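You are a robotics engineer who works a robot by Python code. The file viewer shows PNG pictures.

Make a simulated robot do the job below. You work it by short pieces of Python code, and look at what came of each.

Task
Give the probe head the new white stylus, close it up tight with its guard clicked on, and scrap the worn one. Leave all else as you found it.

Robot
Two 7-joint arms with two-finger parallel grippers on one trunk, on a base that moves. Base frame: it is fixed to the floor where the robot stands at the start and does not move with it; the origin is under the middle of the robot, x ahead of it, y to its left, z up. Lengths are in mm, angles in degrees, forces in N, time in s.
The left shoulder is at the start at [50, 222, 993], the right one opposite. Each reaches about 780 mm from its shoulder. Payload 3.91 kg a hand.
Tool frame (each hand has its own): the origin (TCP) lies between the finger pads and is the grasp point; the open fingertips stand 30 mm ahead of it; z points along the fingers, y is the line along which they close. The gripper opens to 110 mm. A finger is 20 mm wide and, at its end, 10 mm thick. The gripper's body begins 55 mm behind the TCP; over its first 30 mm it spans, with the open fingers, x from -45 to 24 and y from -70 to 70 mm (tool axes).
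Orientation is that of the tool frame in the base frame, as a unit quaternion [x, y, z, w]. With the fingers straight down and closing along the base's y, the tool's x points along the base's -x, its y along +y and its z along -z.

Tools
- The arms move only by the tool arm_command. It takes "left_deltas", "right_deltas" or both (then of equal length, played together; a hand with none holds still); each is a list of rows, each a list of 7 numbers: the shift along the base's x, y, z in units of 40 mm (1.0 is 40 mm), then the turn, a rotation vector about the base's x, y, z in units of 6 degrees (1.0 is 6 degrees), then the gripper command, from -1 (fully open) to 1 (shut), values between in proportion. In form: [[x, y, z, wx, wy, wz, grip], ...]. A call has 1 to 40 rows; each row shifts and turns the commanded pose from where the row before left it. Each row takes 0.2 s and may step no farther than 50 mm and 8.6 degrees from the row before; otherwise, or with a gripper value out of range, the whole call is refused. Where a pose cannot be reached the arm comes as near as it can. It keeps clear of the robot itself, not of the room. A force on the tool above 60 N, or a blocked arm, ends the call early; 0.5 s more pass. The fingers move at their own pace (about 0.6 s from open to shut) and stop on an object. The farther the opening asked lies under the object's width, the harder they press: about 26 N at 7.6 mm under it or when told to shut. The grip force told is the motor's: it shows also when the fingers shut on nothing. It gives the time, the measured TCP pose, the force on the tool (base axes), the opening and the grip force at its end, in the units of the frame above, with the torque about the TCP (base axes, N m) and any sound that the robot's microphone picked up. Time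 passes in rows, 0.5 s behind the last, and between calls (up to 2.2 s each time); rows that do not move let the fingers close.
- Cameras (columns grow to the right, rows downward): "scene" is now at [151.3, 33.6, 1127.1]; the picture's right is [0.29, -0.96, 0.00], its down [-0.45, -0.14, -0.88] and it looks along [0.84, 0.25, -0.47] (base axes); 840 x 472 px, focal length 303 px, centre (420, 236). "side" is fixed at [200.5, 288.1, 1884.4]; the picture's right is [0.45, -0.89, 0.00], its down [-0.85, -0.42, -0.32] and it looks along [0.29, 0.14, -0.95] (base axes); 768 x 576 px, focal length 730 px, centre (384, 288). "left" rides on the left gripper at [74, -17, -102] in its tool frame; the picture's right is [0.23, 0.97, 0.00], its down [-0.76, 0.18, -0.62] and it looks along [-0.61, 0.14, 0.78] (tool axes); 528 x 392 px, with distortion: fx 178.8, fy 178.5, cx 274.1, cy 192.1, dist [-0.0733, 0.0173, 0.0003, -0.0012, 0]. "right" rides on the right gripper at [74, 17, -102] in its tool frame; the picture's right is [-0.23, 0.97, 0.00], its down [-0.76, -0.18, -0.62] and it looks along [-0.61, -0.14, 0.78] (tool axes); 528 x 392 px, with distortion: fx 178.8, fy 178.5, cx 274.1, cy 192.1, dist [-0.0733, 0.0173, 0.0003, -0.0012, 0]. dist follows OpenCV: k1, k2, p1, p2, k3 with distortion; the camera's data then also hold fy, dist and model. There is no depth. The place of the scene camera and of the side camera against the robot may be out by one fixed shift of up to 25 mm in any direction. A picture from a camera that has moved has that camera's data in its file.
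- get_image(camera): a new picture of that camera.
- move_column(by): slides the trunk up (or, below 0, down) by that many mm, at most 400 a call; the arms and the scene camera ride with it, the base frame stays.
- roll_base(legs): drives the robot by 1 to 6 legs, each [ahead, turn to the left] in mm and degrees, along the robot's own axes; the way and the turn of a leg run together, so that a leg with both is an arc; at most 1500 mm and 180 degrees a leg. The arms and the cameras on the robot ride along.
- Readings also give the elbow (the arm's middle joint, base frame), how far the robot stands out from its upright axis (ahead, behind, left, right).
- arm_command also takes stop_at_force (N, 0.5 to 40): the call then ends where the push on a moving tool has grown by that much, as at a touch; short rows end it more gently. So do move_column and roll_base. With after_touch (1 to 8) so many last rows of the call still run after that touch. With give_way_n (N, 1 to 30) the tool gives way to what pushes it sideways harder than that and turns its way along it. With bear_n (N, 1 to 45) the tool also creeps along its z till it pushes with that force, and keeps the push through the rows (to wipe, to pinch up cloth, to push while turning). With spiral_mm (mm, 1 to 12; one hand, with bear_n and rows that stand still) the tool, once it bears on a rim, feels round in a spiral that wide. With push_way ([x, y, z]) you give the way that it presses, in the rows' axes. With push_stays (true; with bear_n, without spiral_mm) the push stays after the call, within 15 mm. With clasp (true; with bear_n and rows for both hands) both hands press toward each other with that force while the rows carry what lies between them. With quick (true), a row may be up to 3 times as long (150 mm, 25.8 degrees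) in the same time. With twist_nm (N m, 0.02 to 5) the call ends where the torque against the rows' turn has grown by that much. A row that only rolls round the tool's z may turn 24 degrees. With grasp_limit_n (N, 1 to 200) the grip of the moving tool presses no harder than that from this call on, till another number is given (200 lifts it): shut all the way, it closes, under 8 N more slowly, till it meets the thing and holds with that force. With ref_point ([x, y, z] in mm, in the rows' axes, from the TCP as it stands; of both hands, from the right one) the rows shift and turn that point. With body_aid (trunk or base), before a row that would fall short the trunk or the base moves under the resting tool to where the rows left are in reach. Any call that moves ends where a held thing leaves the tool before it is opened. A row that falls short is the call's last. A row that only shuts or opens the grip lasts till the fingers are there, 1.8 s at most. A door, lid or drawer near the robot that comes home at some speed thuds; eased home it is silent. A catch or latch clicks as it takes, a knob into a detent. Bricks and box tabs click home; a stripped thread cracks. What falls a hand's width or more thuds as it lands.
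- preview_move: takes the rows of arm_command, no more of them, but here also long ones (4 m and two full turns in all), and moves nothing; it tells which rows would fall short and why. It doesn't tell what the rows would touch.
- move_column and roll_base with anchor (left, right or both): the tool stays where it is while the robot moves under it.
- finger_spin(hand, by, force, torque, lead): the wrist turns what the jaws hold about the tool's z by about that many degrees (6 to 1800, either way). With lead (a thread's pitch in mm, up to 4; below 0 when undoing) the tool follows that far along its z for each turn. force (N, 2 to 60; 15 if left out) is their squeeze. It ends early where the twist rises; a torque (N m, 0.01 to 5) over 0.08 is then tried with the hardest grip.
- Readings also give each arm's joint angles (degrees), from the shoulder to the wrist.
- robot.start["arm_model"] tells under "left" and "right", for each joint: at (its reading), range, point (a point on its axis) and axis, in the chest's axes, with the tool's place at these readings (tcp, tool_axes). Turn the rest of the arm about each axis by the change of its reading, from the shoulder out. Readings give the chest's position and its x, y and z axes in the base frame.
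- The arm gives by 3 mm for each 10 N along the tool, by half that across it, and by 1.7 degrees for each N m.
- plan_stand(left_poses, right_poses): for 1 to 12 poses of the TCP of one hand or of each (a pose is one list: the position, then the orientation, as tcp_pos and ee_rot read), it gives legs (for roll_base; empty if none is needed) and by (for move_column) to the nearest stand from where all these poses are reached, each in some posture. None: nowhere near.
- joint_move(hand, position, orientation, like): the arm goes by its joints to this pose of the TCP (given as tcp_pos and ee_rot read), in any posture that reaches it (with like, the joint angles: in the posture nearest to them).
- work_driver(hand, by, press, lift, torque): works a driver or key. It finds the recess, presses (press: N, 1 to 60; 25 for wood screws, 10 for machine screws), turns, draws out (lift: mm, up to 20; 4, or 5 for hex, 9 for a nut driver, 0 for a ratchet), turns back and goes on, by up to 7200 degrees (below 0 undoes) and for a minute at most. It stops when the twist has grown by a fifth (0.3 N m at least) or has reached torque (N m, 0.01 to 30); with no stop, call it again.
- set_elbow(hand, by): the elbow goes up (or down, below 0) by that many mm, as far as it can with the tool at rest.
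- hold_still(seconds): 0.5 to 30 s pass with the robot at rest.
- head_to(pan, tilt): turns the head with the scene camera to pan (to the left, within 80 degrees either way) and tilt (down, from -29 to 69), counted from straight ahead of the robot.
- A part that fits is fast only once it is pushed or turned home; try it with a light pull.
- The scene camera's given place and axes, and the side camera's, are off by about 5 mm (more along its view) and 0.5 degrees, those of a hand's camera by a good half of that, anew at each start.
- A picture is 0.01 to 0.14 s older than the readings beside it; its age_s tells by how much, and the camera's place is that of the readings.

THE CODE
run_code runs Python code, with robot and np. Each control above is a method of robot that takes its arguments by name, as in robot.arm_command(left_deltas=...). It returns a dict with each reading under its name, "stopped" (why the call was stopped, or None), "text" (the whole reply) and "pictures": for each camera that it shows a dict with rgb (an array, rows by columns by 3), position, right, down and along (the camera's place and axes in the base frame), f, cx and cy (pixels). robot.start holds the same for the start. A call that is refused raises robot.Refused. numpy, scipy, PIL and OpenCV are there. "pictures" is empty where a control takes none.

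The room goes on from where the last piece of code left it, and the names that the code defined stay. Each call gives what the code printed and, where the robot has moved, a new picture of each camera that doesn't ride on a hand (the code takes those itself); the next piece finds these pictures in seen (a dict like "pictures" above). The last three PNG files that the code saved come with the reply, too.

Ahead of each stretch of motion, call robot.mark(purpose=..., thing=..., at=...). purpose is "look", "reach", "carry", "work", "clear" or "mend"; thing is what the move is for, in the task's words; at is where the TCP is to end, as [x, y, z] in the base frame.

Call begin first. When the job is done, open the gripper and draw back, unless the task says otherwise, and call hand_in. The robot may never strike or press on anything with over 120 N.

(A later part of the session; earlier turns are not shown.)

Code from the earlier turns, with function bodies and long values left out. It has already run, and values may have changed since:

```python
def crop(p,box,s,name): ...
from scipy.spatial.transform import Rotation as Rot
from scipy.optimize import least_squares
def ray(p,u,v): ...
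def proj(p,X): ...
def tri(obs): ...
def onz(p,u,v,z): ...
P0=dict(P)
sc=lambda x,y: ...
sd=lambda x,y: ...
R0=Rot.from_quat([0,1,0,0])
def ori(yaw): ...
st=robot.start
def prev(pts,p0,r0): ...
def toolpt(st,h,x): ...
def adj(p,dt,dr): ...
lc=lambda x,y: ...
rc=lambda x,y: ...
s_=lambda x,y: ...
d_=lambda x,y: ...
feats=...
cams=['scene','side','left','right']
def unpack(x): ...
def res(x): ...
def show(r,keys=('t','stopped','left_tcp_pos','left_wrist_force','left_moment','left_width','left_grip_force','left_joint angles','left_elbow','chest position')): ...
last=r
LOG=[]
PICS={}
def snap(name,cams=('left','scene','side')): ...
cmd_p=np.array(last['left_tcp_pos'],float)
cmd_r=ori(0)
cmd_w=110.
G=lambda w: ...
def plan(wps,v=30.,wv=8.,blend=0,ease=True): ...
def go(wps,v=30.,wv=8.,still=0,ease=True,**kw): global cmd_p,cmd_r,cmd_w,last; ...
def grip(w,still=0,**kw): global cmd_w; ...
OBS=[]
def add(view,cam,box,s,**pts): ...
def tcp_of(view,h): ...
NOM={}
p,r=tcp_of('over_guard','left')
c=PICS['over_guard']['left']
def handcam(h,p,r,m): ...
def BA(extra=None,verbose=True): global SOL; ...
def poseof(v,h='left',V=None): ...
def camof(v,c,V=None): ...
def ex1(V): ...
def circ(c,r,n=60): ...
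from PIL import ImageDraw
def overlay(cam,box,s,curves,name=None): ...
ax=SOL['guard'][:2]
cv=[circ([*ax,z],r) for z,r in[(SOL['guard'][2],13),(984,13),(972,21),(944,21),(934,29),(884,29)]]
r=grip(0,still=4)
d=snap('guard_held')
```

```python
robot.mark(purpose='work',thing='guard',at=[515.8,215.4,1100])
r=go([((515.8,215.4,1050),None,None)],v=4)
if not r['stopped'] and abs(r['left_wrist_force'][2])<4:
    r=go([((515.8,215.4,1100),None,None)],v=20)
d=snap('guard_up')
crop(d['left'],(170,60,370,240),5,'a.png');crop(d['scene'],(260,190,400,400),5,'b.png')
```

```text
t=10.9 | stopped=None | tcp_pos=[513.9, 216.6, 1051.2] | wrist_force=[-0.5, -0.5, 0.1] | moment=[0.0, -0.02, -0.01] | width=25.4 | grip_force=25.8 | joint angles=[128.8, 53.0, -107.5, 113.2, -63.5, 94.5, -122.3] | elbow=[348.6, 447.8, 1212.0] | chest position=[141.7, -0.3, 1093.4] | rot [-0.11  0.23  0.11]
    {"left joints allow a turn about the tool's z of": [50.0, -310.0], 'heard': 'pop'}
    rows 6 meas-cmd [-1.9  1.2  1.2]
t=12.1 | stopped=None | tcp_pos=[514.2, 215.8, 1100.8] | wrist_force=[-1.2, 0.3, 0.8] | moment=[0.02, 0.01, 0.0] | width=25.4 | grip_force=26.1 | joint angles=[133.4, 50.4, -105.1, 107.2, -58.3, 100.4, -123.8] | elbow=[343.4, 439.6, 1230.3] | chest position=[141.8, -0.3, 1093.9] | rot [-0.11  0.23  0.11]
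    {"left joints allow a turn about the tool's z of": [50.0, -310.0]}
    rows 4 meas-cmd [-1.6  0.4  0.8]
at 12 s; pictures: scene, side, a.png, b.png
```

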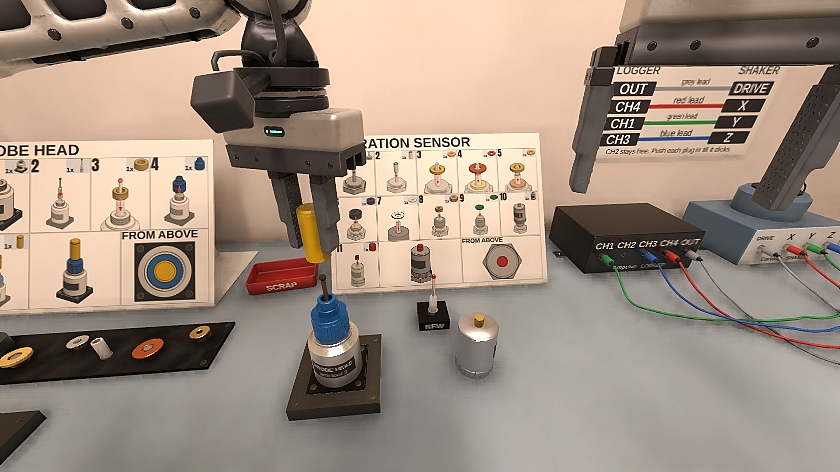

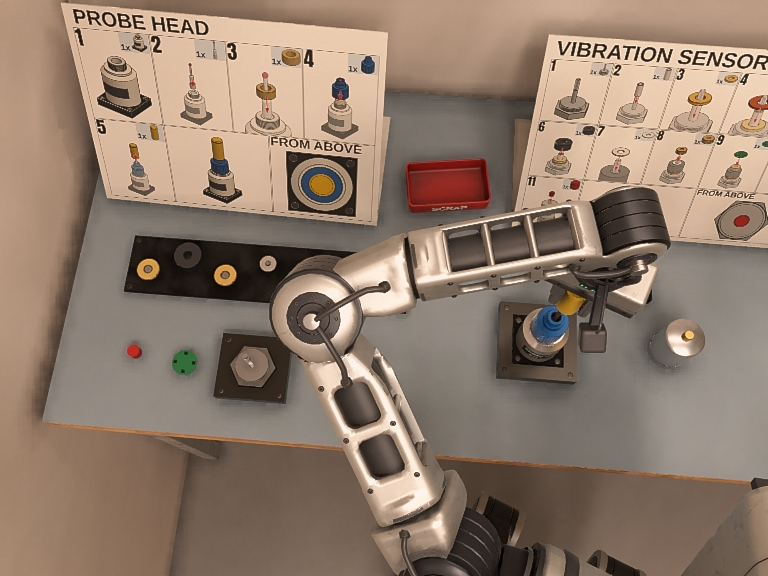

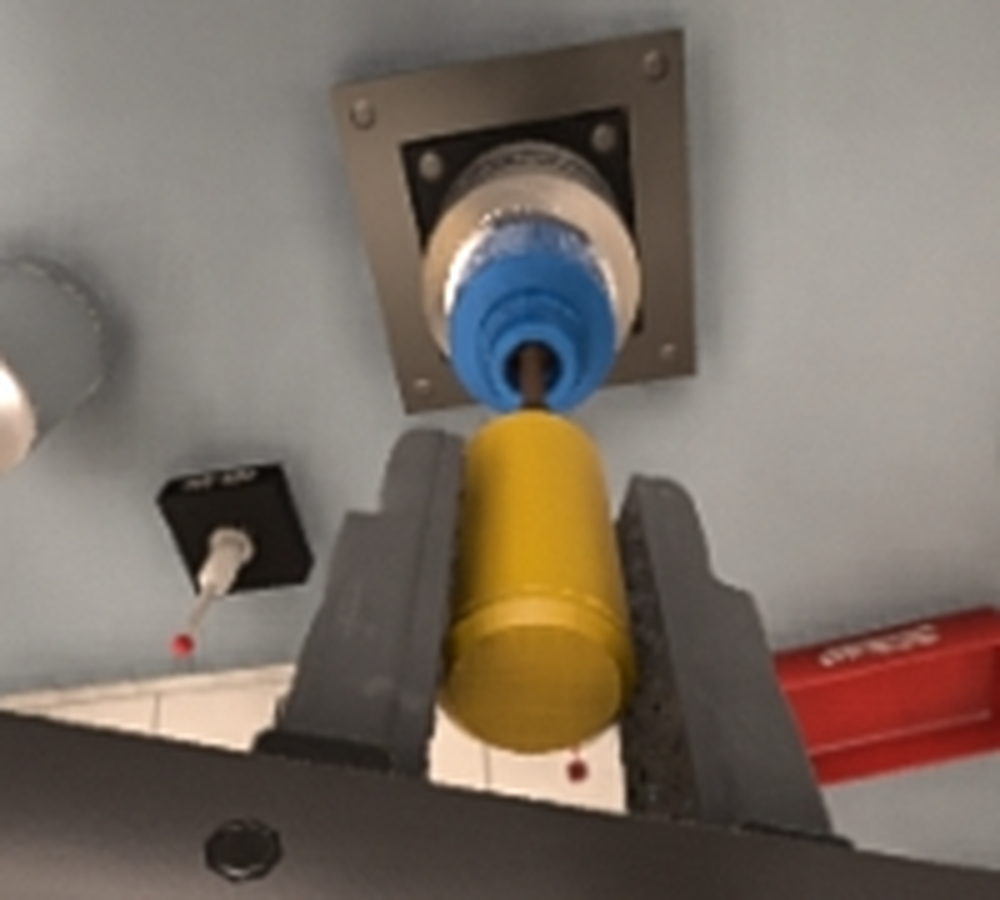

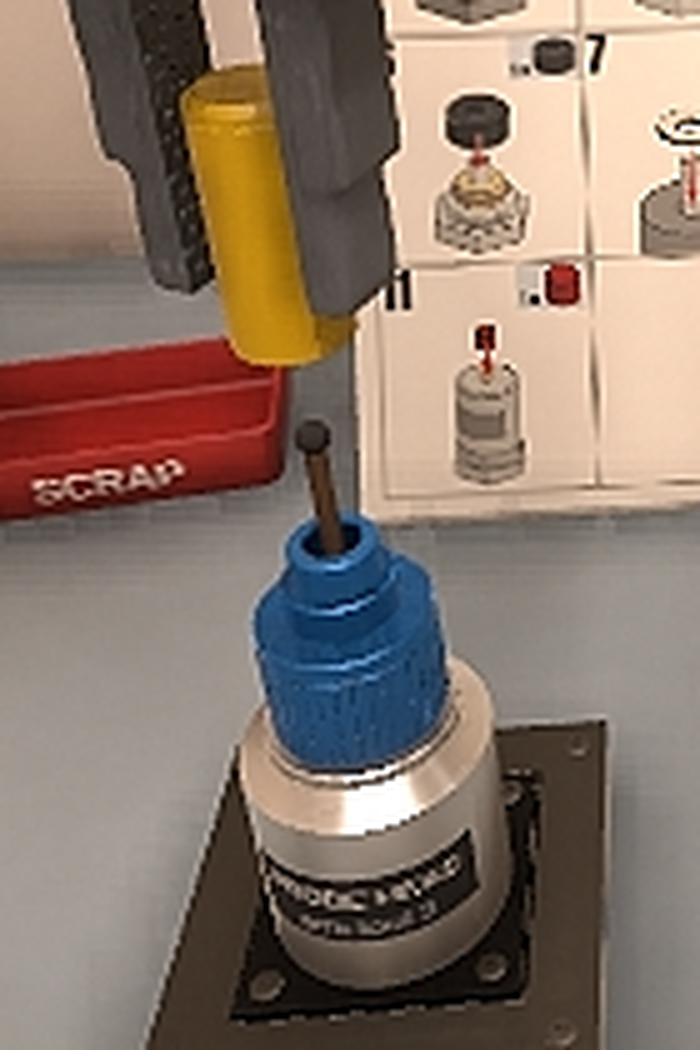

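```python
Sx=camof('guard_up','scene');Dx=camof('start','side')
for n,(u,v) in dict(stripB=(410,256),stripF=(407,312),plB=(293,338),plF=(287,403),card2BL=(511.5,227.5),card1BR=(377,225.5)).items():print(n,onz(Dx,u,v,865))
def zaxis(cam,u,v,a):
    o,d=ray(cam,u,v);t=((np.array(a)-o[:2])@d[:2])/(d[:2]@d[:2]);return o+t*d
print('worn ball',zaxis(Sx,260+313/5,190+436/5,ax),'nut top',zaxis(Sx,260+332/5,190+540/5,ax))
PARK=dict(guard=(555,355),nut=(435,355),ring=(495,350))
cv=[circ([*PARK[k],860],r) for k,r in(('guard',13),('nut',21),('ring',13))]
overlay(Sx,(100,250,420,472),4,cv,'a.png')
cv=[circ([*ax,z],r) for z,r in[(1001,10),(991,13),(979,21),(948,21),(1057,13)]]
overlay(Sx,(280,225,390,400),7,cv,'b.png')
```

```text
stripB [556.87 434.64 865.  ]
stripF [476.18 400.76 865.  ]
plB [368.35 530.89 865.  ]
plF [282.26 493.54 865.  ]
card2BL [666.61 316.84 865.  ]
card1BR [579.38 500.93 865.  ]
worn ball [ 515.52  215.19 1029.47] nut top [ 515.44  215.29 1000.  ]
at 12 s; pictures: a.png, b.png
```

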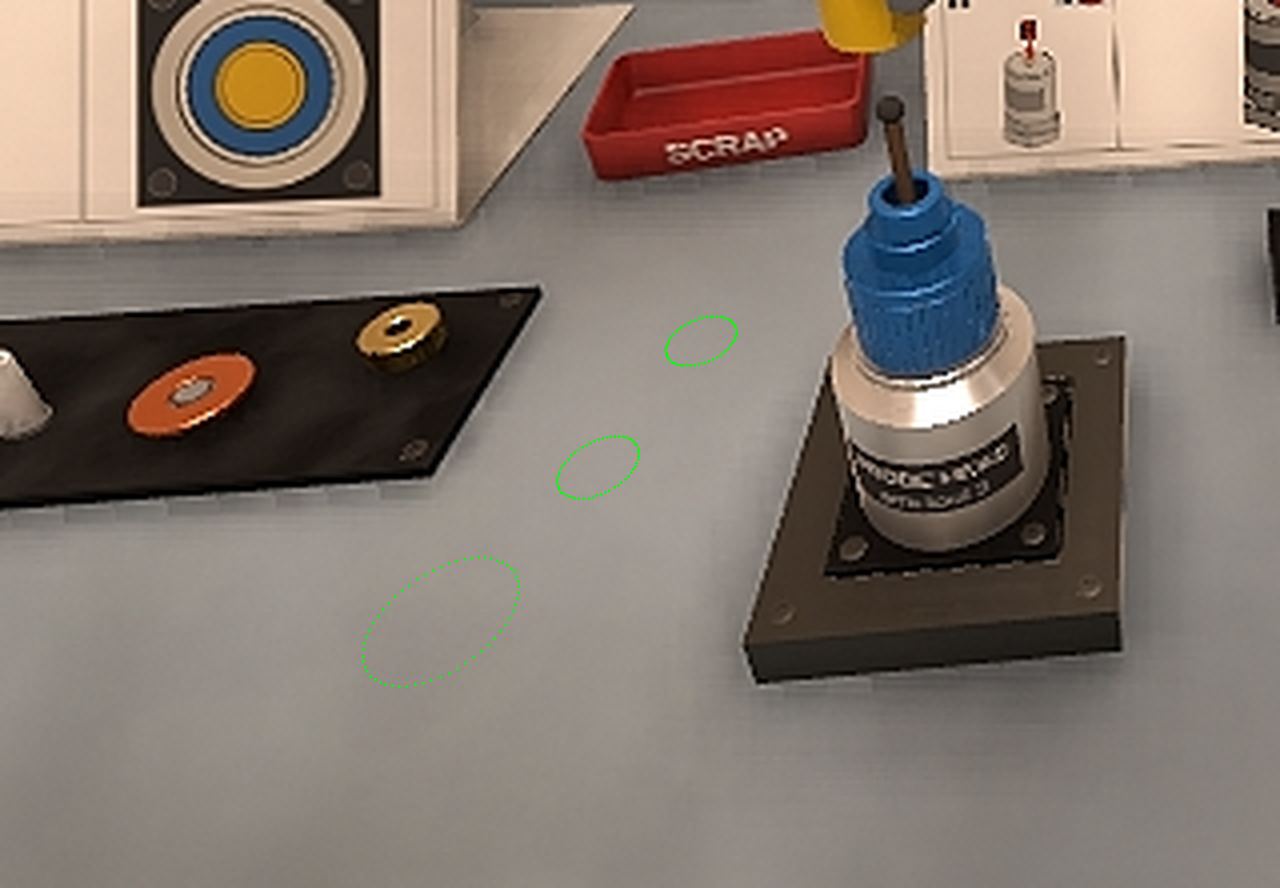

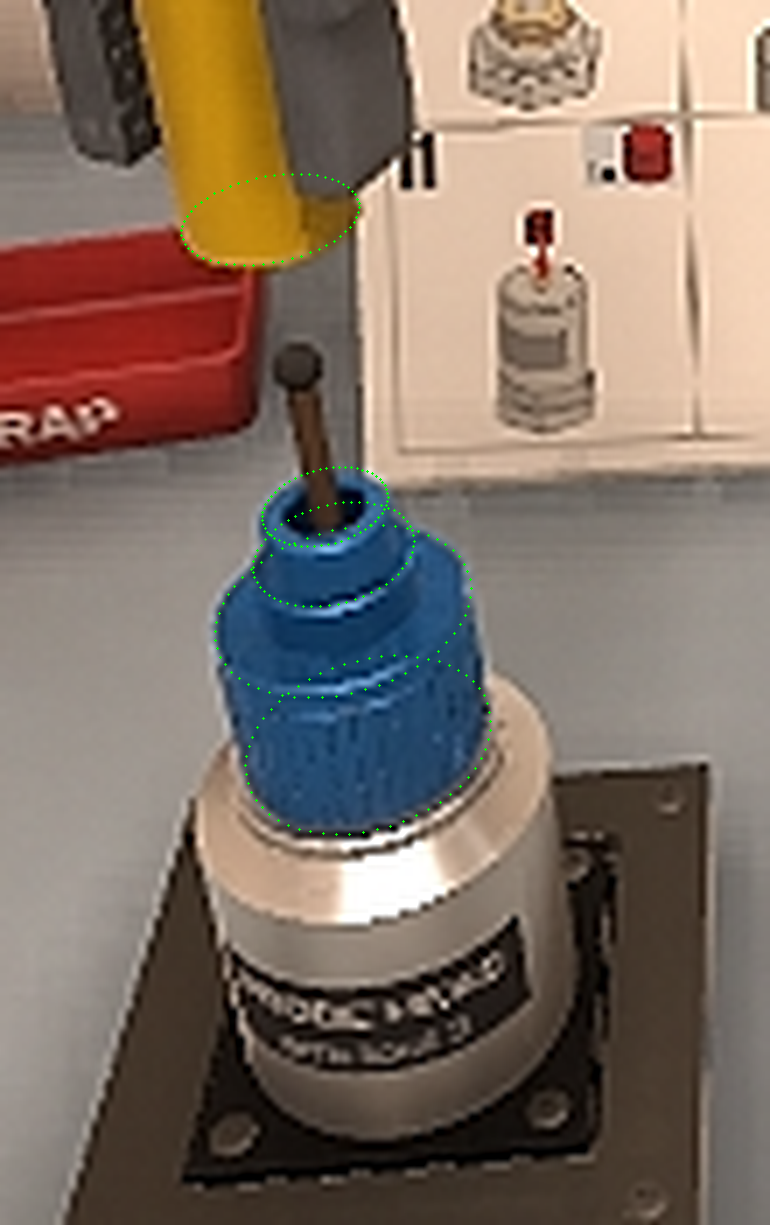

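```python
robot.mark(purpose='carry',thing='guard',at=[555,352,904])
r=go([((530,268,1094),None,None),((548,328,1045),None,None),((555,352,980),None,None),((555,352,911),None,None)],v=34)
r=go([((555,352,896),None,None)],v=1.5,ease=False,stop_at_force=2.5)
print(r['text'][:400])
d=snap('guard_down')
crop(d['left'],(170,60,370,240),5,'a.png');crop(d['scene'],(200,230,360,400),5,'b.png')
```

```text
t=14.6 | stopped=None | tcp_pos=[554.7, 353.2, 909.0] | wrist_force=[-0.4, -0.8, 0.1] | moment=[0.01, -0.02, 0.0] | width=25.4 | grip_force=26.5 | joint angles=[115.3, 69.3, -119.2, 105.6, -83.2, 82.5, -146.3] | elbow=[304.7, 492.7, 1135.5] | chest position=[141.7, -0.4, 1093.0] | rot [ 0.   -0.11  0.11]
    {"left joints allow a turn about the tool's z of": [20.0, -320.0]}
    rows 10 meas-cmd [-0.3  1.2 -2. ]
t=16.4 | stopped=stopped in row 7 (left hand): the force on the tool changed by as much as was asked; the commanded pose now lies on the row's line, as far along as the tool got | tcp_pos=[553.8, 353.2, 904.2] | wrist_force=[0.8, 0.1, 0.9] | moment=[0.01, 0.01, 0.0] | width=25.4 | grip_force=26.2 | joint angles=[114.5, 69.5, -119.4, 105.8, -83.7, 81.7, -146.1] | elbow=[304.6, 496.2, 1131.6] | chest position=[141.7, -0.3, 1093.0] | rot [ 0.   -0.11  0.11]
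    {"left joints allow a turn about the tool's z of": [20.0, -320.0], 'stopped in row 7 (left hand)': "the force on the tool changed by as much as was asked; the commanded pose now lies on the row's line, as far along as the tool got"}
    rows 10 meas-cmd [-1.2  1.2  8.2]
    (cmd reset to measured)
t: 16.4
left_tcp_pos: [553.8, 353.2, 904.2]
left_ee_rot: [0.0, 1.0, 0.001, 0.001]
left_wrist_force: [0.8, 0.1, 0.9]
left_moment: [0.01, 0.01, 0.0]
left_width: 25.4
left_grip_force: 26.2
left_joint angles: [114.5, 69.5, -119.4, 105.8, -83.7, 81.7, -146.1]
left_elbow: [304.6, 496.2, 1131.6]
right_tcp_pos: [535.9, -82.4, 1179.2]
right_ee_rot: [0.001, 1.0, 0.0, 0.0]
right_wrist_force: [0.2, -0.1, 0.4]
at 16 s; pictures: scene, side, a.png, b.png
```

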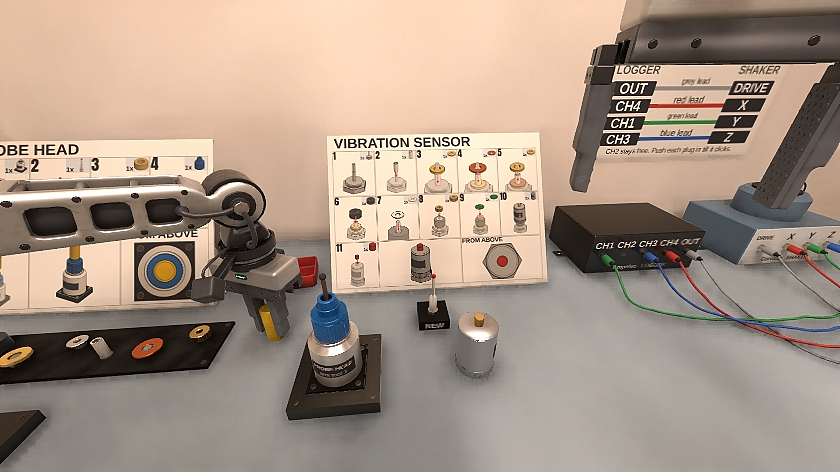

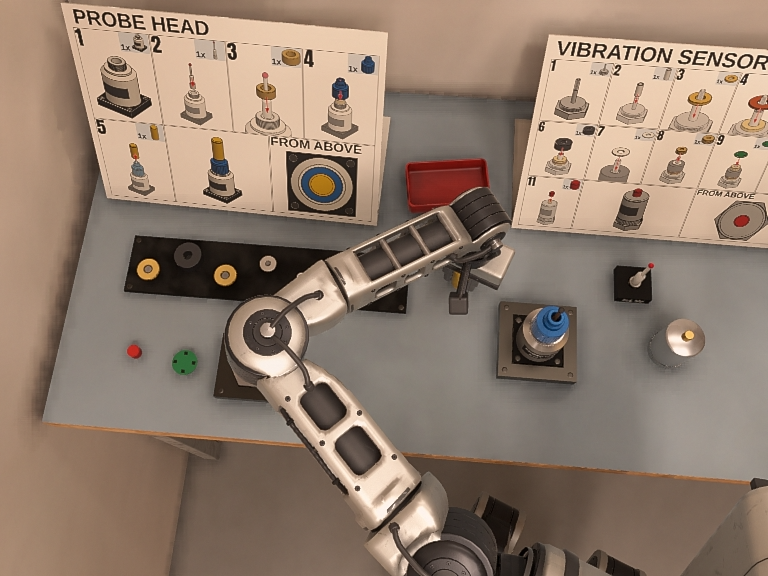

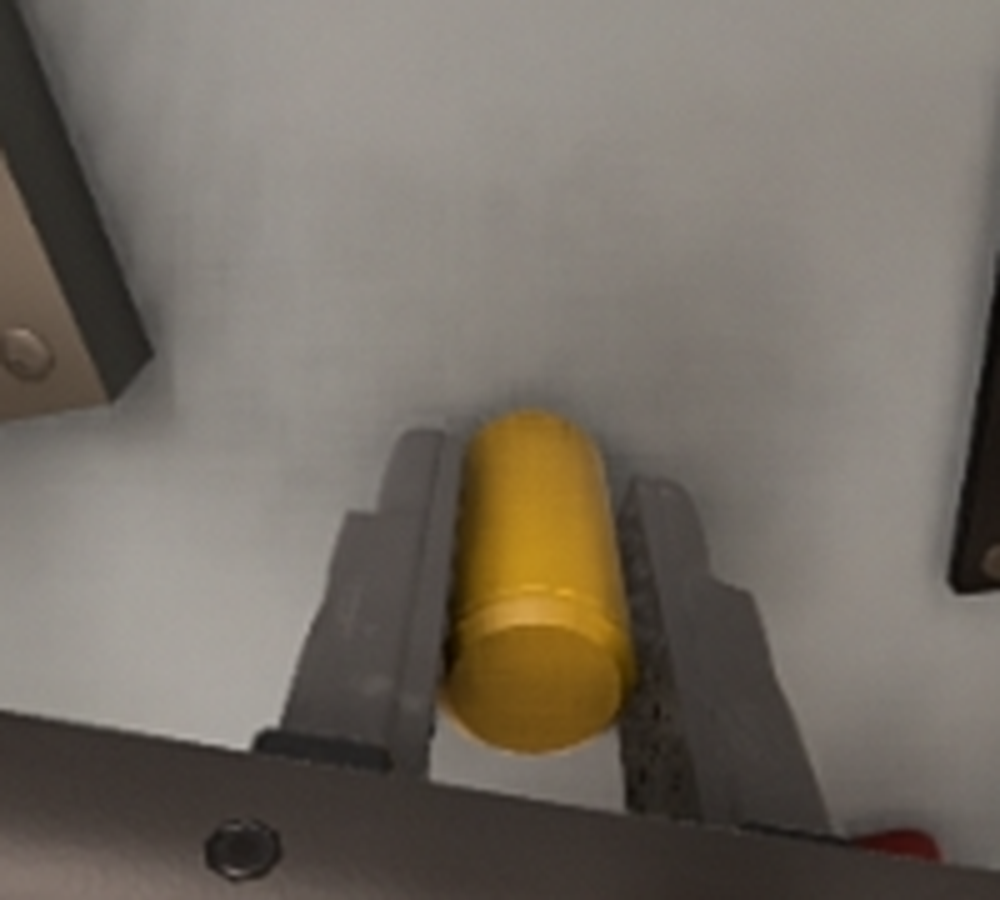

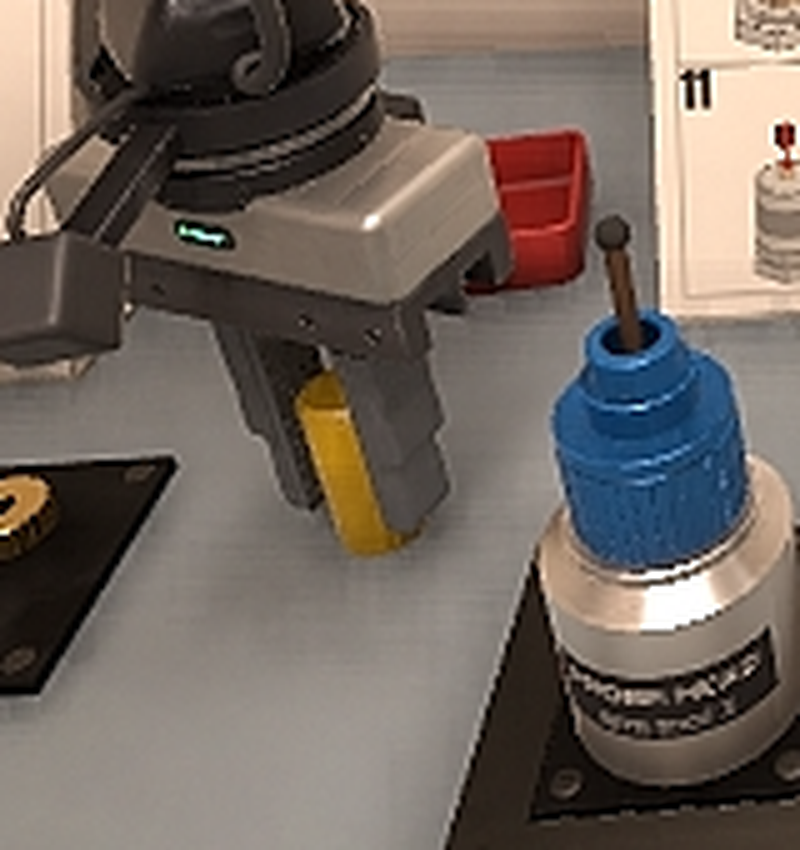

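```python
def go(wps,v=30.,wv=8.,still=0,ease=True,**kw):
    global cmd_p,cmd_r,cmd_w,last
    rows,end=plan(wps,v,wv,ease=ease); rows+=[[0,0,0,0,0,0,G(end[2])]]*still
    last=robot.arm_command(left_deltas=rows,**kw); cmd_p,cmd_r,cmd_w=end
    show(last); print('    rows',len(rows),'meas-cmd',np.array(last['left_tcp_pos'])-cmd_p)
    if last['stopped'] or 'bear_n' in kw:
        cmd_p=np.array([cmd_p[0],cmd_p[1],last['left_tcp_pos'][2]]); print('    (cmd z reset to measured)')
    LOG.append((cmd_p.copy(),cmd_r,{k:v for k,v in last.items() if k!='pictures'}))
    return last
cmd_p=np.array([555,352,903.8]); GUARD_PARK=cmd_p.copy()
robot.mark(purpose='clear',thing='guard',at=[555,352,960])
grip(42)
snap('guard_released')
robot.mark(purpose='reach',thing='blue nut of the probe head',at=[516.3,215.3,985])
r=go([((555,352,965),None,44),((546,315,1040),None,52),((530,262,1074),None,58),((518,222,1072),None,58),((516.3,215.3,1050),None,58),((516.3,215.3,1025),None,58)],v=32,still=1)
d=snap('over_nut')
crop(d['left'],(170,60,370,240),5,'a.png');crop(PICS['guard_released']['left'],(170,60,370,240),5,'b.png')
```

```text
t=16.9 | stopped=None | tcp_pos=[553.8, 353.2, 904.2] | wrist_force=[-0.3, -0.3, 0.8] | moment=[0.03, -0.03, 0.03] | width=41.6 | grip_force=0.1 | joint angles=[114.5, 69.5, -119.4, 105.9, -83.7, 81.7, -146.1] | elbow=[304.6, 496.2, 1131.6] | chest position=[141.7, -0.3, 1093.0] | rot [ 0.   -0.11  0.11]
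    {'left_mean force': [-0.1, 0.41, 0.15], "left joints allow a turn about the tool's z of": [20.0, -320.0]}
    rows 1 meas-cmd [-1.2  1.2  0.4]
t=19.5 | stopped=None | tcp_pos=[514.2, 216.6, 1026.2] | wrist_force=[0.0, 0.3, -0.3] | moment=[0.01, 0.05, 0.02] | width=56.7 | grip_force=0.1 | joint angles=[126.7, 54.1, -108.7, 115.6, -66.3, 91.7, -121.4] | elbow=[345.6, 451.4, 1201.2] | chest position=[141.7, -0.4, 1093.0] | rot [ 0.34 -0.11  0.  ]
    {"left joints allow a turn about the tool's z of": [50.0, -300.0]}
    rows 12 meas-cmd [-2.1  1.3  1.2]
at 20 s; pictures: scene, side, a.png, b.png
```

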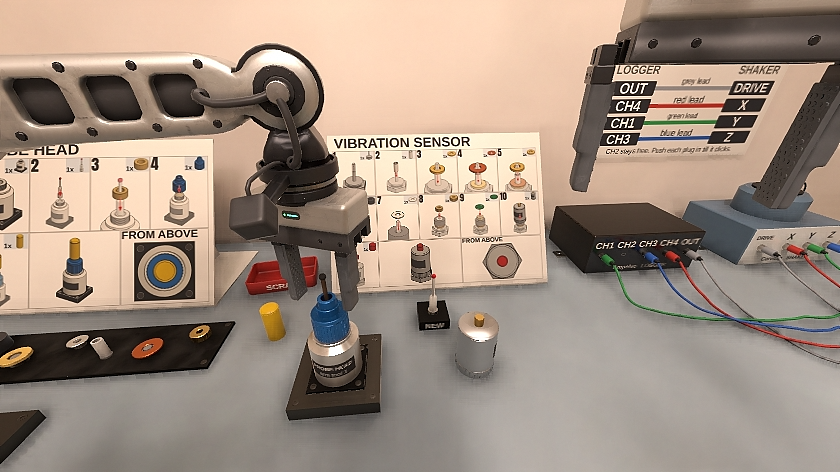

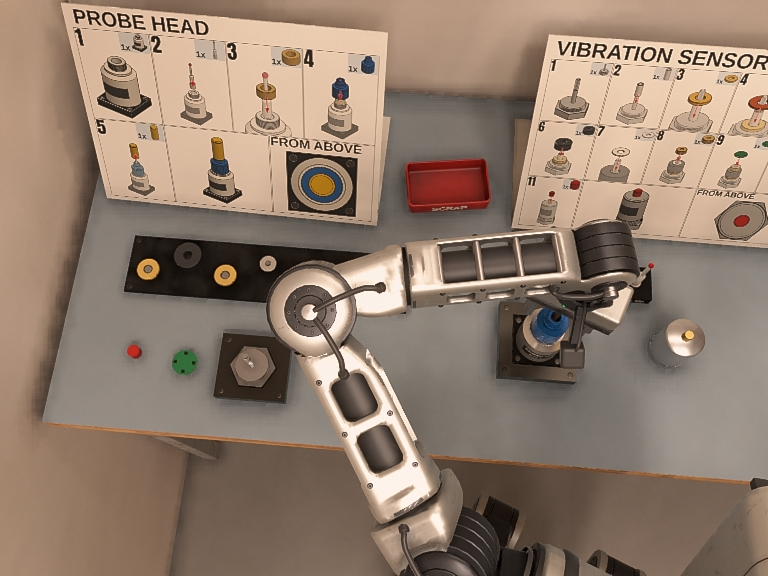

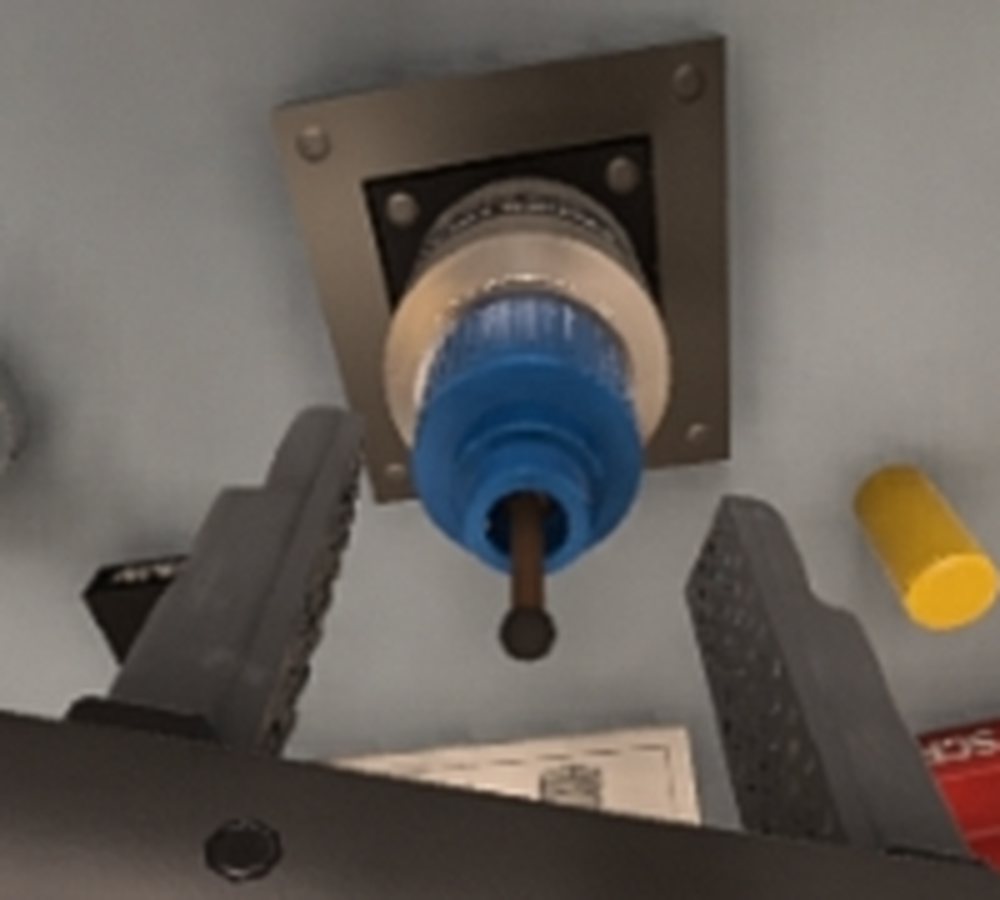

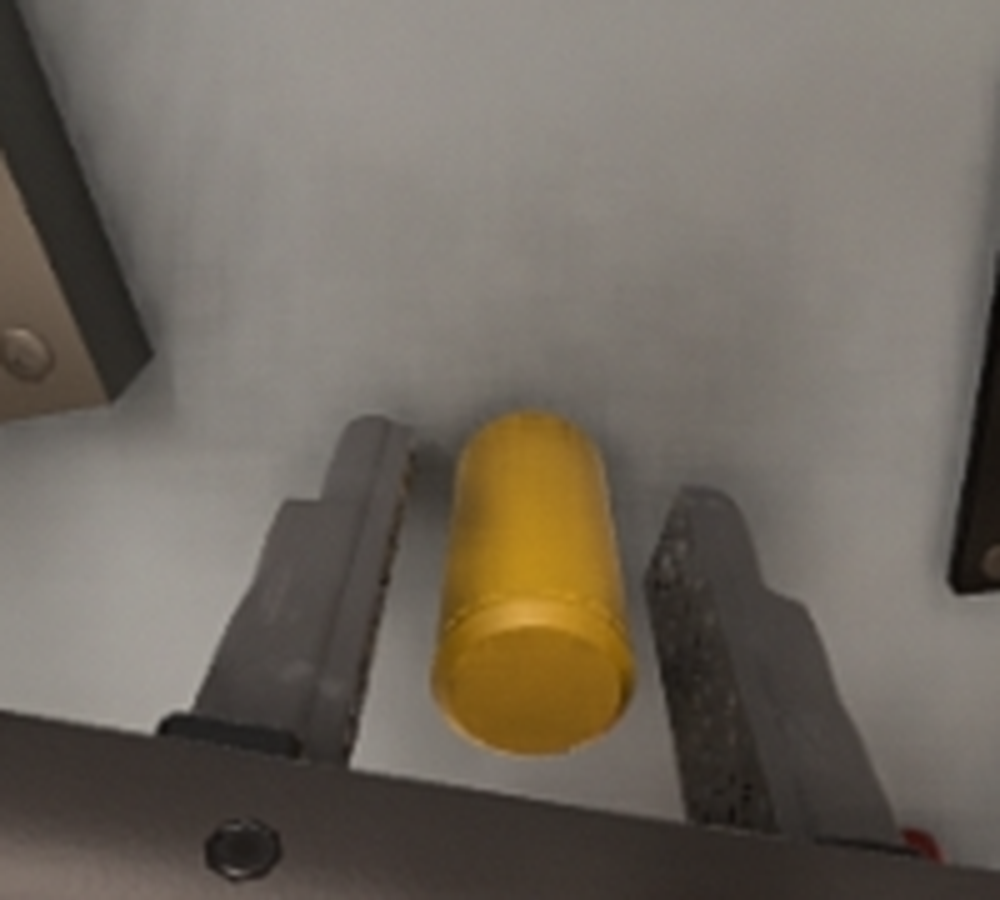

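```python
add('over_nut','left',(170,60),5,FR=(274,113),FL=(724,40),BR=(378,504),BL=(729,458),sFR=(313,143),sFL=(686,81),sBR=(396,472),sBL=(696,434),bFR=(401,207),bFL=(622,174),wball=(527,633),ntop=(527.5,527),fLpm=(363,417),fLpp=(724,494),fLmp=(686,590),gpark=(950,592))
add('guard_up','left',(170,60),5,FR=(331,89),FL=(682,29),BR=(407,414),BL=(696,373),sFR=(362,113),sFL=(654,64),sBR=(422,386),sBL=(668,351),bFR=(430,165),bFL=(604,137),ball=(183,644),ntop=(532,370))
add('guard_up','scene',(260,190),5,wball=(313,436),ntop=(332,540))
add('over_guard','left',(170,70),6,sBL=(808,374))
add('guard_open','left',(170,90),5,BL=(725,299),sBL=(694,274),bFR=(403,56),bFL=(617,21),guard=(532,538),fLpp=(671,333),fLmp=(635,428))
def ex1(V):
    c=(V['FR']+V['FL']+V['BR']+V['BL'])/4
    return [(V[k][2]-c[2])/.2 for k in('FR','FL','BR','BL')]+[x for k in('guard','wball','ntop') for x in (V[k][:2]-c[:2])/.2]
_o=[o for o in OBS if o[2]=='gpark'];OBS[:]=[o for o in OBS if o[2]!='gpark']
BA(ex1)
def report(views):
    for v in views:
        p,r=poseof(v);print(v,'est',p,(r*R0.inv()).as_euler('zyx',degrees=True),'est-cmd',p-PICS[v]['cmd'][0],'meas-cmd',tcp_of(v,'left')[0]-PICS[v]['cmd'][0])
report(['over_guard','guard_open','guard_up','over_nut'])
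```

```text
cost 45.47699008841771 109
  ('guard_open', 'left') [-0.02  0.67 -0.01  0.07 -0.03 -0.  ]
  ('guard_up', 'left') [-0.31 -0.93 -0.18 -0.05 -0.    0.06]
  ('over_guard', 'left') [-0.37  1.29 -0.16 -0.01  0.05  0.02]
  ('over_guard', 'scene') [ 0.16 -0.11 -0.32  0.01  0.03 -0.04]
  ('over_nut', 'left') [-0.15 -0.17  0.62  0.01  0.04 -0.03]
  ('start', 'left') [ 0.79  0.13 -1.43 -0.08 -0.06 -0.03]
  ('start', 'right') [ 0.36 -0.8   0.7   0.07 -0.03 -0.01]
  ('start', 'scene') [-0.19  0.12  0.33 -0.01 -0.03  0.02]
  BL [547.06 286.15 878.99]
  BR [587.12 184.85 878.98]
  FL [445.78 246.33 879.06]
  FR [485.58 144.69 878.86]
  bFL [479.04 230.91 883.29]
  bFR [499.82 178.92 882.86]
  ball [660.03 122.07 948.58]
  can [590.14  43.53 947.22]
  fing [ 9.56  0.86 29.43]
  guard [ 516.39  215.45 1046.37]
  m_left [-4.08 -1.01  2.54  0.23 -0.19  0.03]
  m_right [ 3.92  0.75  1.89 -0.01 -0.13 -0.03]
  m_scene [-10.09   1.74   2.76   0.04   0.04  -0.66]
  m_side [-13.66   6.96   0.84   0.03   0.05  -0.31]
  ntop [516.41 215.58 999.66]
  sBL [541.96 273.77 878.23]
  sBR [574.84 188.67 879.36]
  sFL [456.43 240.53 881.15]
  sFR [490.06 155.55 879.79]
  wball [ 516.36  215.52 1028.75]
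[(('start', 'right', 'FR'), [0.9, 0.9])]
over_guard est [ 515.73  215.69 1085.64] [0.02 0.28 0.11] est-cmd [ 0.23 -0.31 -0.36] meas-cmd [ 0.6 -1.6 -0.2]
guard_open est [ 514.28  215.87 1032.99] [-0.12  0.19  0.19] est-cmd [-1.52  0.27 -1.01] meas-cmd [-1.5 -0.4 -1. ]
guard_up est [ 513.89  214.87 1100.62] [-0.06  0.22  0.06] est-cmd [-1.91 -0.53  0.62] meas-cmd [-1.6  0.4  0.8]
over_nut est [ 514.05  216.43 1026.82] [ 0.32 -0.08  0.01] est-cmd [-2.25  1.13  1.82] meas-cmd [-2.1  1.3  1.2]
at 20 s; pictures: none, as the robot has not moved
```

```python
AX=np.array([516.4,215.5])
cmd_p=poseof('over_nut')[0].copy()
r=go([((*AX,984.5),None,52)],v=20,still=1)
d=snap('nut_open')
c=camof('nut_open','left')
cv=[circ([*AX,z],r) for z,r in[(999.7,10),(990,13),(978,21),(934,31)]]+[np.array([SOL[k] for k in('FR','FL','BR','BL','sFR','sFL','sBR','sBL','bFR','bFL')])]
overlay(c,(170,60,370,240),5,cv,'a.png');crop(d['scene'],(260,220,400,400),5,'b.png')
```

```text
t=20.8 | stopped=None | tcp_pos=[517.3, 215.0, 984.4] | wrist_force=[0.8, 0.5, -0.2] | moment=[-0.01, 0.0, 0.01] | width=52.6 | grip_force=0.1 | joint angles=[121.5, 54.5, -110.7, 117.8, -71.8, 86.8, -120.3] | elbow=[356.9, 452.6, 1182.9] | chest position=[141.7, -0.3, 1093.0] | rot [ 0.34  0.   -0.  ]
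    {"left joints allow a turn about the tool's z of": [50.0, -300.0]}
    rows 5 meas-cmd [ 0.9 -0.5 -0.1]
at 21 s; pictures: scene, side, a.png, b.png
```

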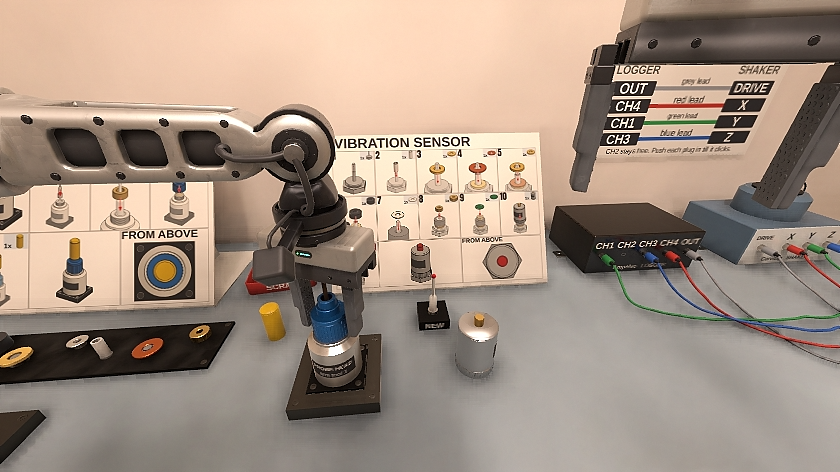

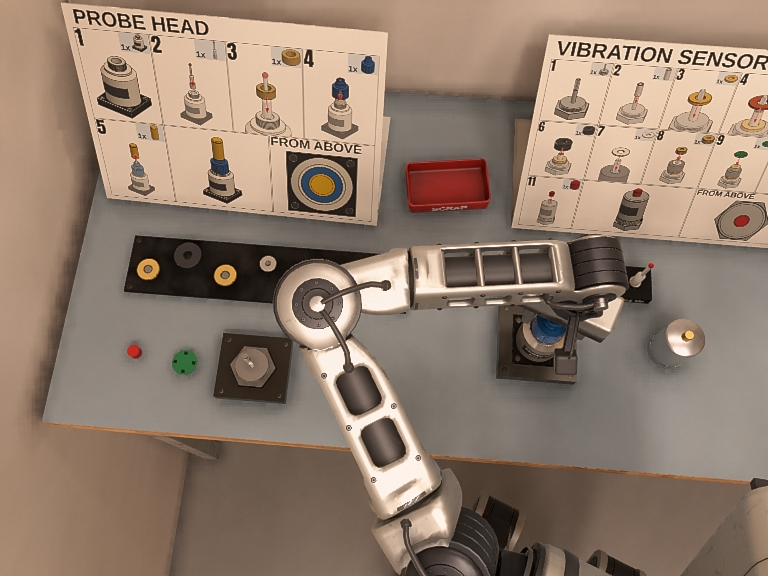

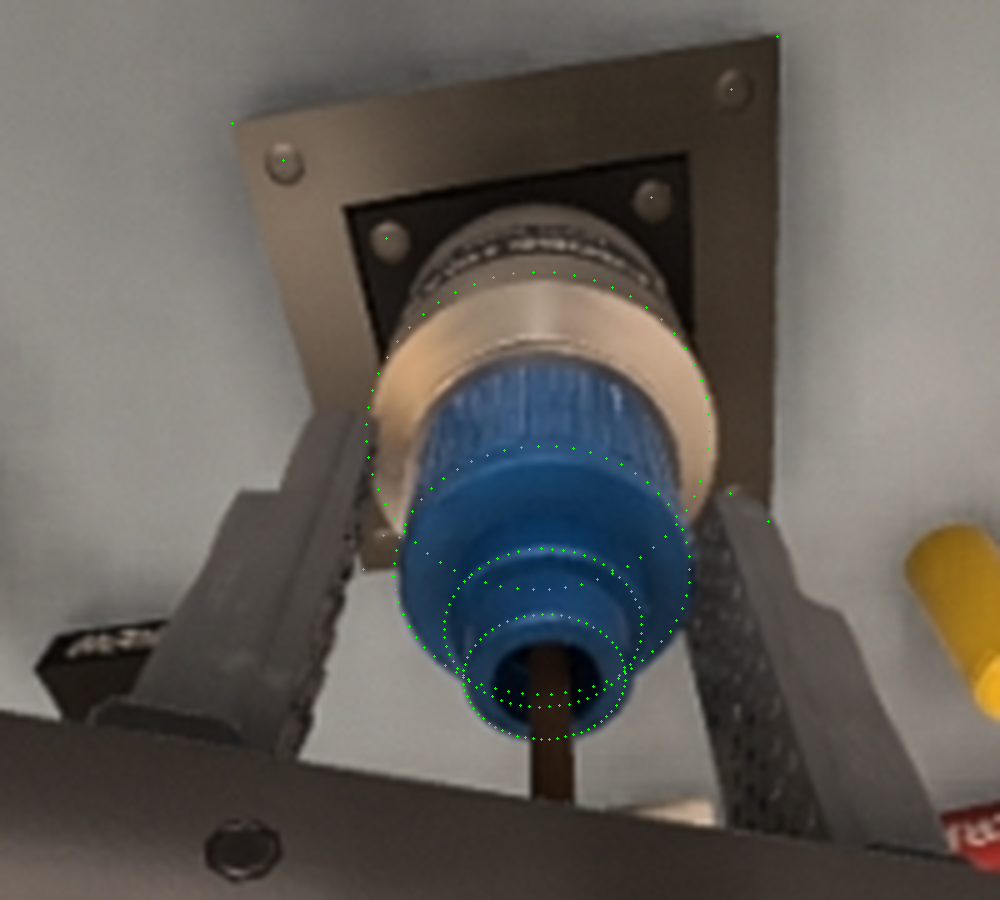

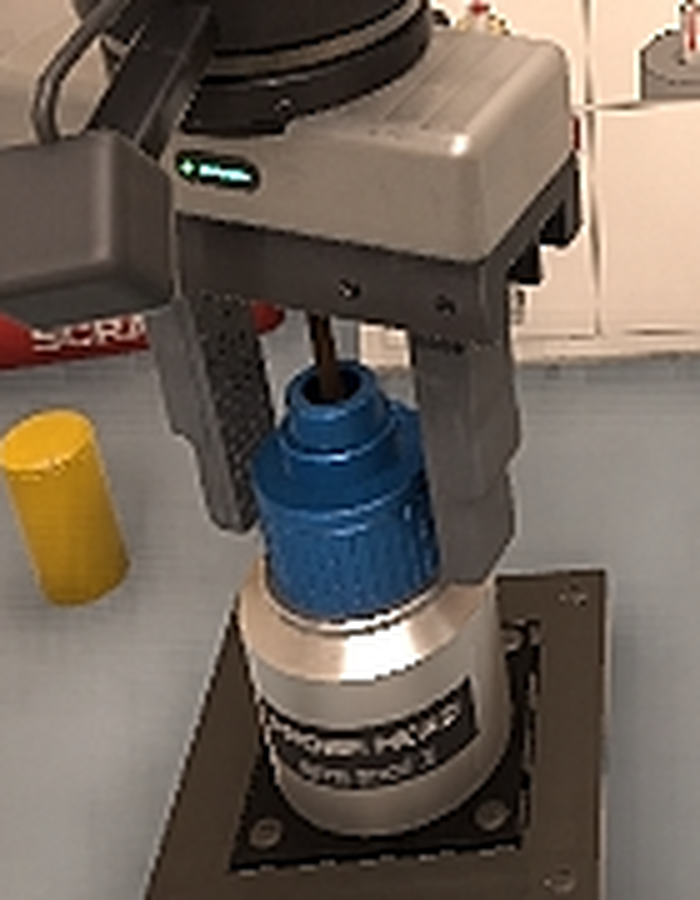

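```python
robot.mark(purpose='work',thing='blue nut',at=[516.4,215.5,986])
cmd_p=np.array([516.9,214.6,984.5])
r=go([((*AX,984.5),None,0)],still=4)
snap('nut_grip0')
yaw=0.
def turn(deg,dz=0.,step=20.,w=None,dxy=(0,0),still=0,first=(),**kw):
    global cmd_p,cmd_r,cmd_w,last,yaw
    if w is not None: cmd_w=w
    sg=np.sign(deg);rest=abs(deg)-sum(first);n=int(np.ceil(rest/step));a=list(first)+[rest/n]*n
    rows=[[dxy[0]*x/abs(deg)/40,dxy[1]*x/abs(deg)/40,dz*x/abs(deg)/40,0,0,float(sg*x/6),G(cmd_w)] for x in a]+[[0,0,0,0,0,0,G(cmd_w)]]*still
    last=robot.arm_command(left_deltas=rows,**kw)
    cmd_p=cmd_p+[dxy[0],dxy[1],dz];yaw+=deg;cmd_r=ori(yaw);show(last);print('    yaw cmd',yaw,'meas-cmd',np.array(last['left_tcp_pos'])-cmd_p)
    return last
r=turn(90,dz=0.6,step=15,first=(3,5,10),still=4)
d=snap('nut_90')
crop(PICS['nut_grip0']['left'],(170,60,370,240),5,'a.png');crop(d['left'],(170,60,370,240),5,'b.png')
```

```text
t=21.9 | stopped=None | tcp_pos=[517.1, 215.9, 983.3] | wrist_force=[0.0, -0.2, 2.4] | moment=[0.01, 0.09, 0.0] | width=40.8 | grip_force=25.8 | joint angles=[121.4, 54.7, -110.6, 117.9, -71.8, 86.8, -120.4] | elbow=[356.9, 452.6, 1182.9] | chest position=[141.6, -0.4, 1093.0] | rot [ 0.34 -0.11 -0.11]
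    {'left_mean force': [0.9, -0.26, 2.31], "left joints allow a turn about the tool's z of": [50.0, -300.0]}
    rows 5 meas-cmd [ 0.7  0.4 -1.2]
t=24.4 | stopped=None | tcp_pos=[516.7, 215.4, 983.7] | wrist_force=[-1.3, -2.8, -0.6] | moment=[0.04, -0.03, -0.03] | width=40.3 | grip_force=24.3 | joint angles=[128.2, 52.7, -118.9, 117.8, -69.0, 82.7, -31.9] | elbow=[347.0, 446.2, 1202.3] | chest position=[141.6, -0.6, 1093.1] | rot [90.16  0.08  0.08]
    {'left_mean force': [-0.99, -3.11, 0.14], "left joints allow a turn about the tool's z of": [140.0, -210.0]}
    yaw cmd 90.0 meas-cmd [ 0.3 -0.1 -1.4]
at 24 s; pictures: scene, side, a.png, b.png
```

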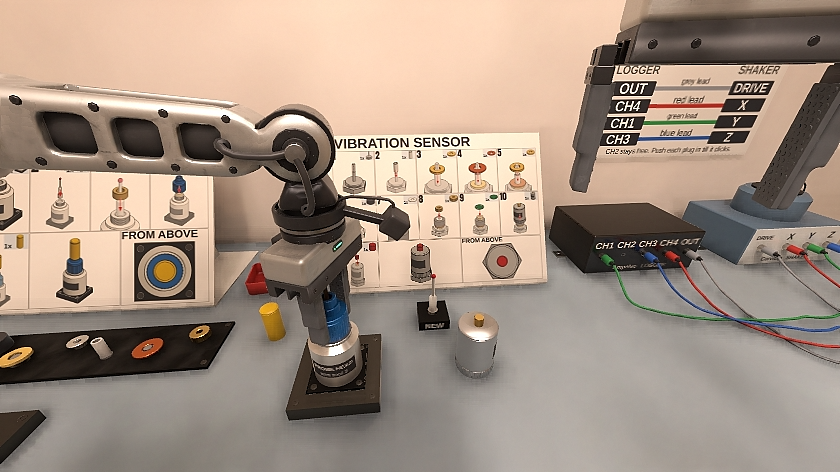

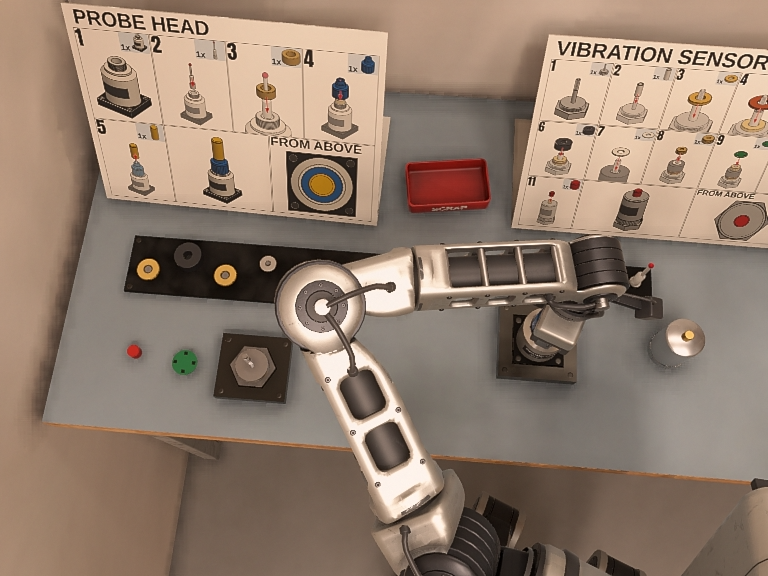

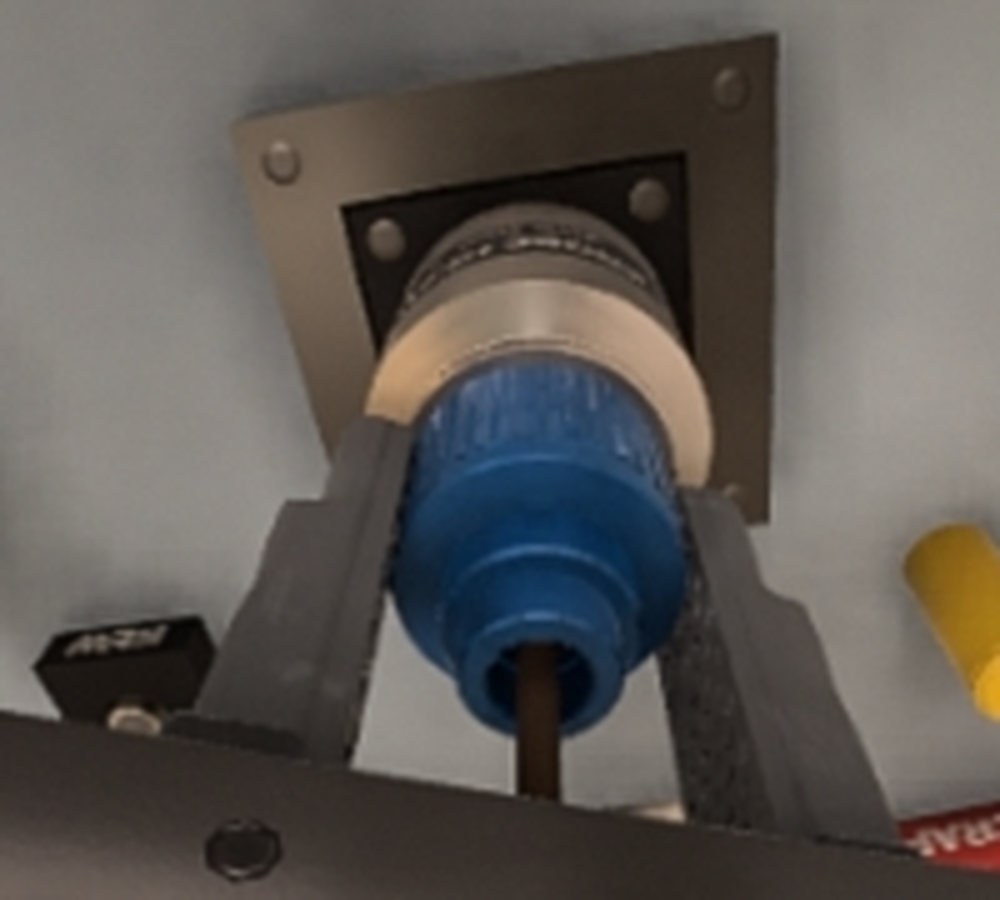

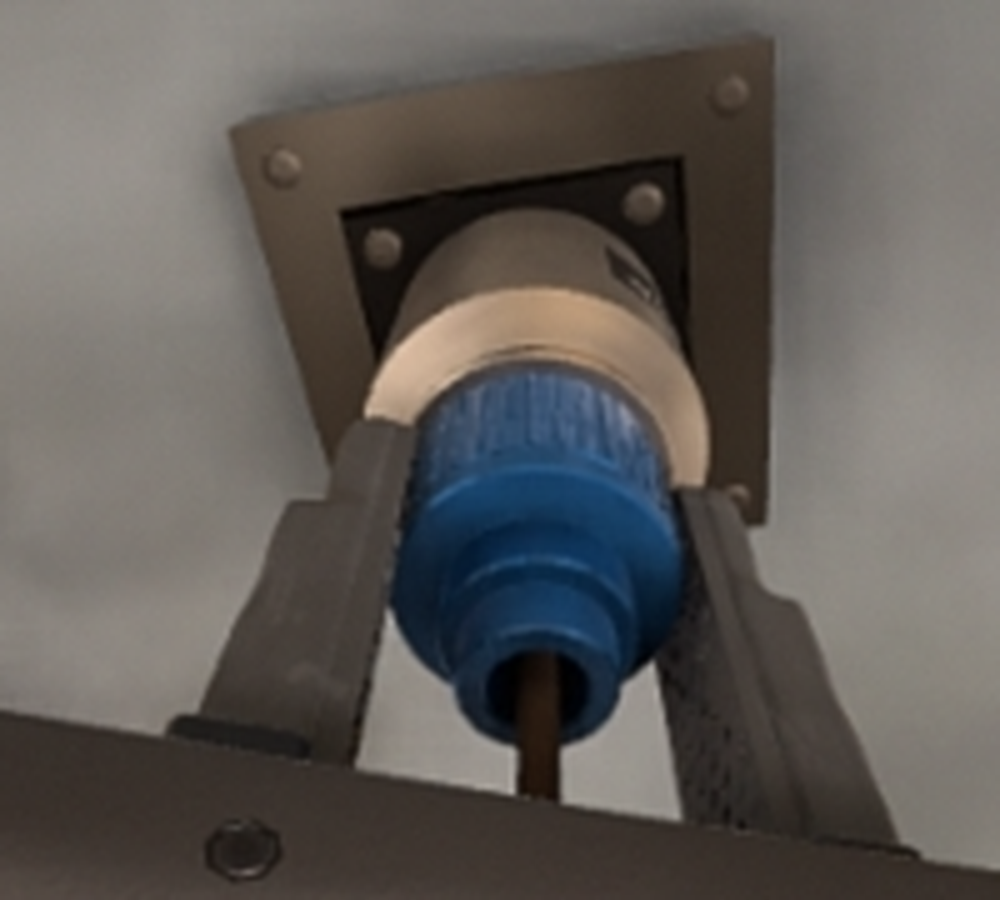

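```python
r=turn(180,dz=1.8,step=20,first=(10,),still=4)
d=snap('nut_270')
crop(d['left'],(170,60,370,240),5,'a.png');crop(d['scene'],(260,220,400,400),5,'b.png')
```

```text
t=27.3 | stopped=None | tcp_pos=[516.1, 215.5, 986.0] | wrist_force=[2.9, 0.6, 0.2] | moment=[0.02, -0.07, -0.02] | width=40.3 | grip_force=24.0 | joint angles=[134.9, 50.7, -126.8, 118.4, -66.2, 78.1, 146.8] | elbow=[342.3, 442.9, 1224.9] | chest position=[141.9, -0.3, 1093.0] | rot [-89.51  -0.41  -0.08]
    {'left_mean force': [2.99, 0.61, 0.84], "left joints allow a turn about the tool's z of": [320.0, -30.0]}
    yaw cmd 270.0 meas-cmd [-0.3  0.  -0.9]
at 27 s; pictures: scene, side, a.png, b.png
```

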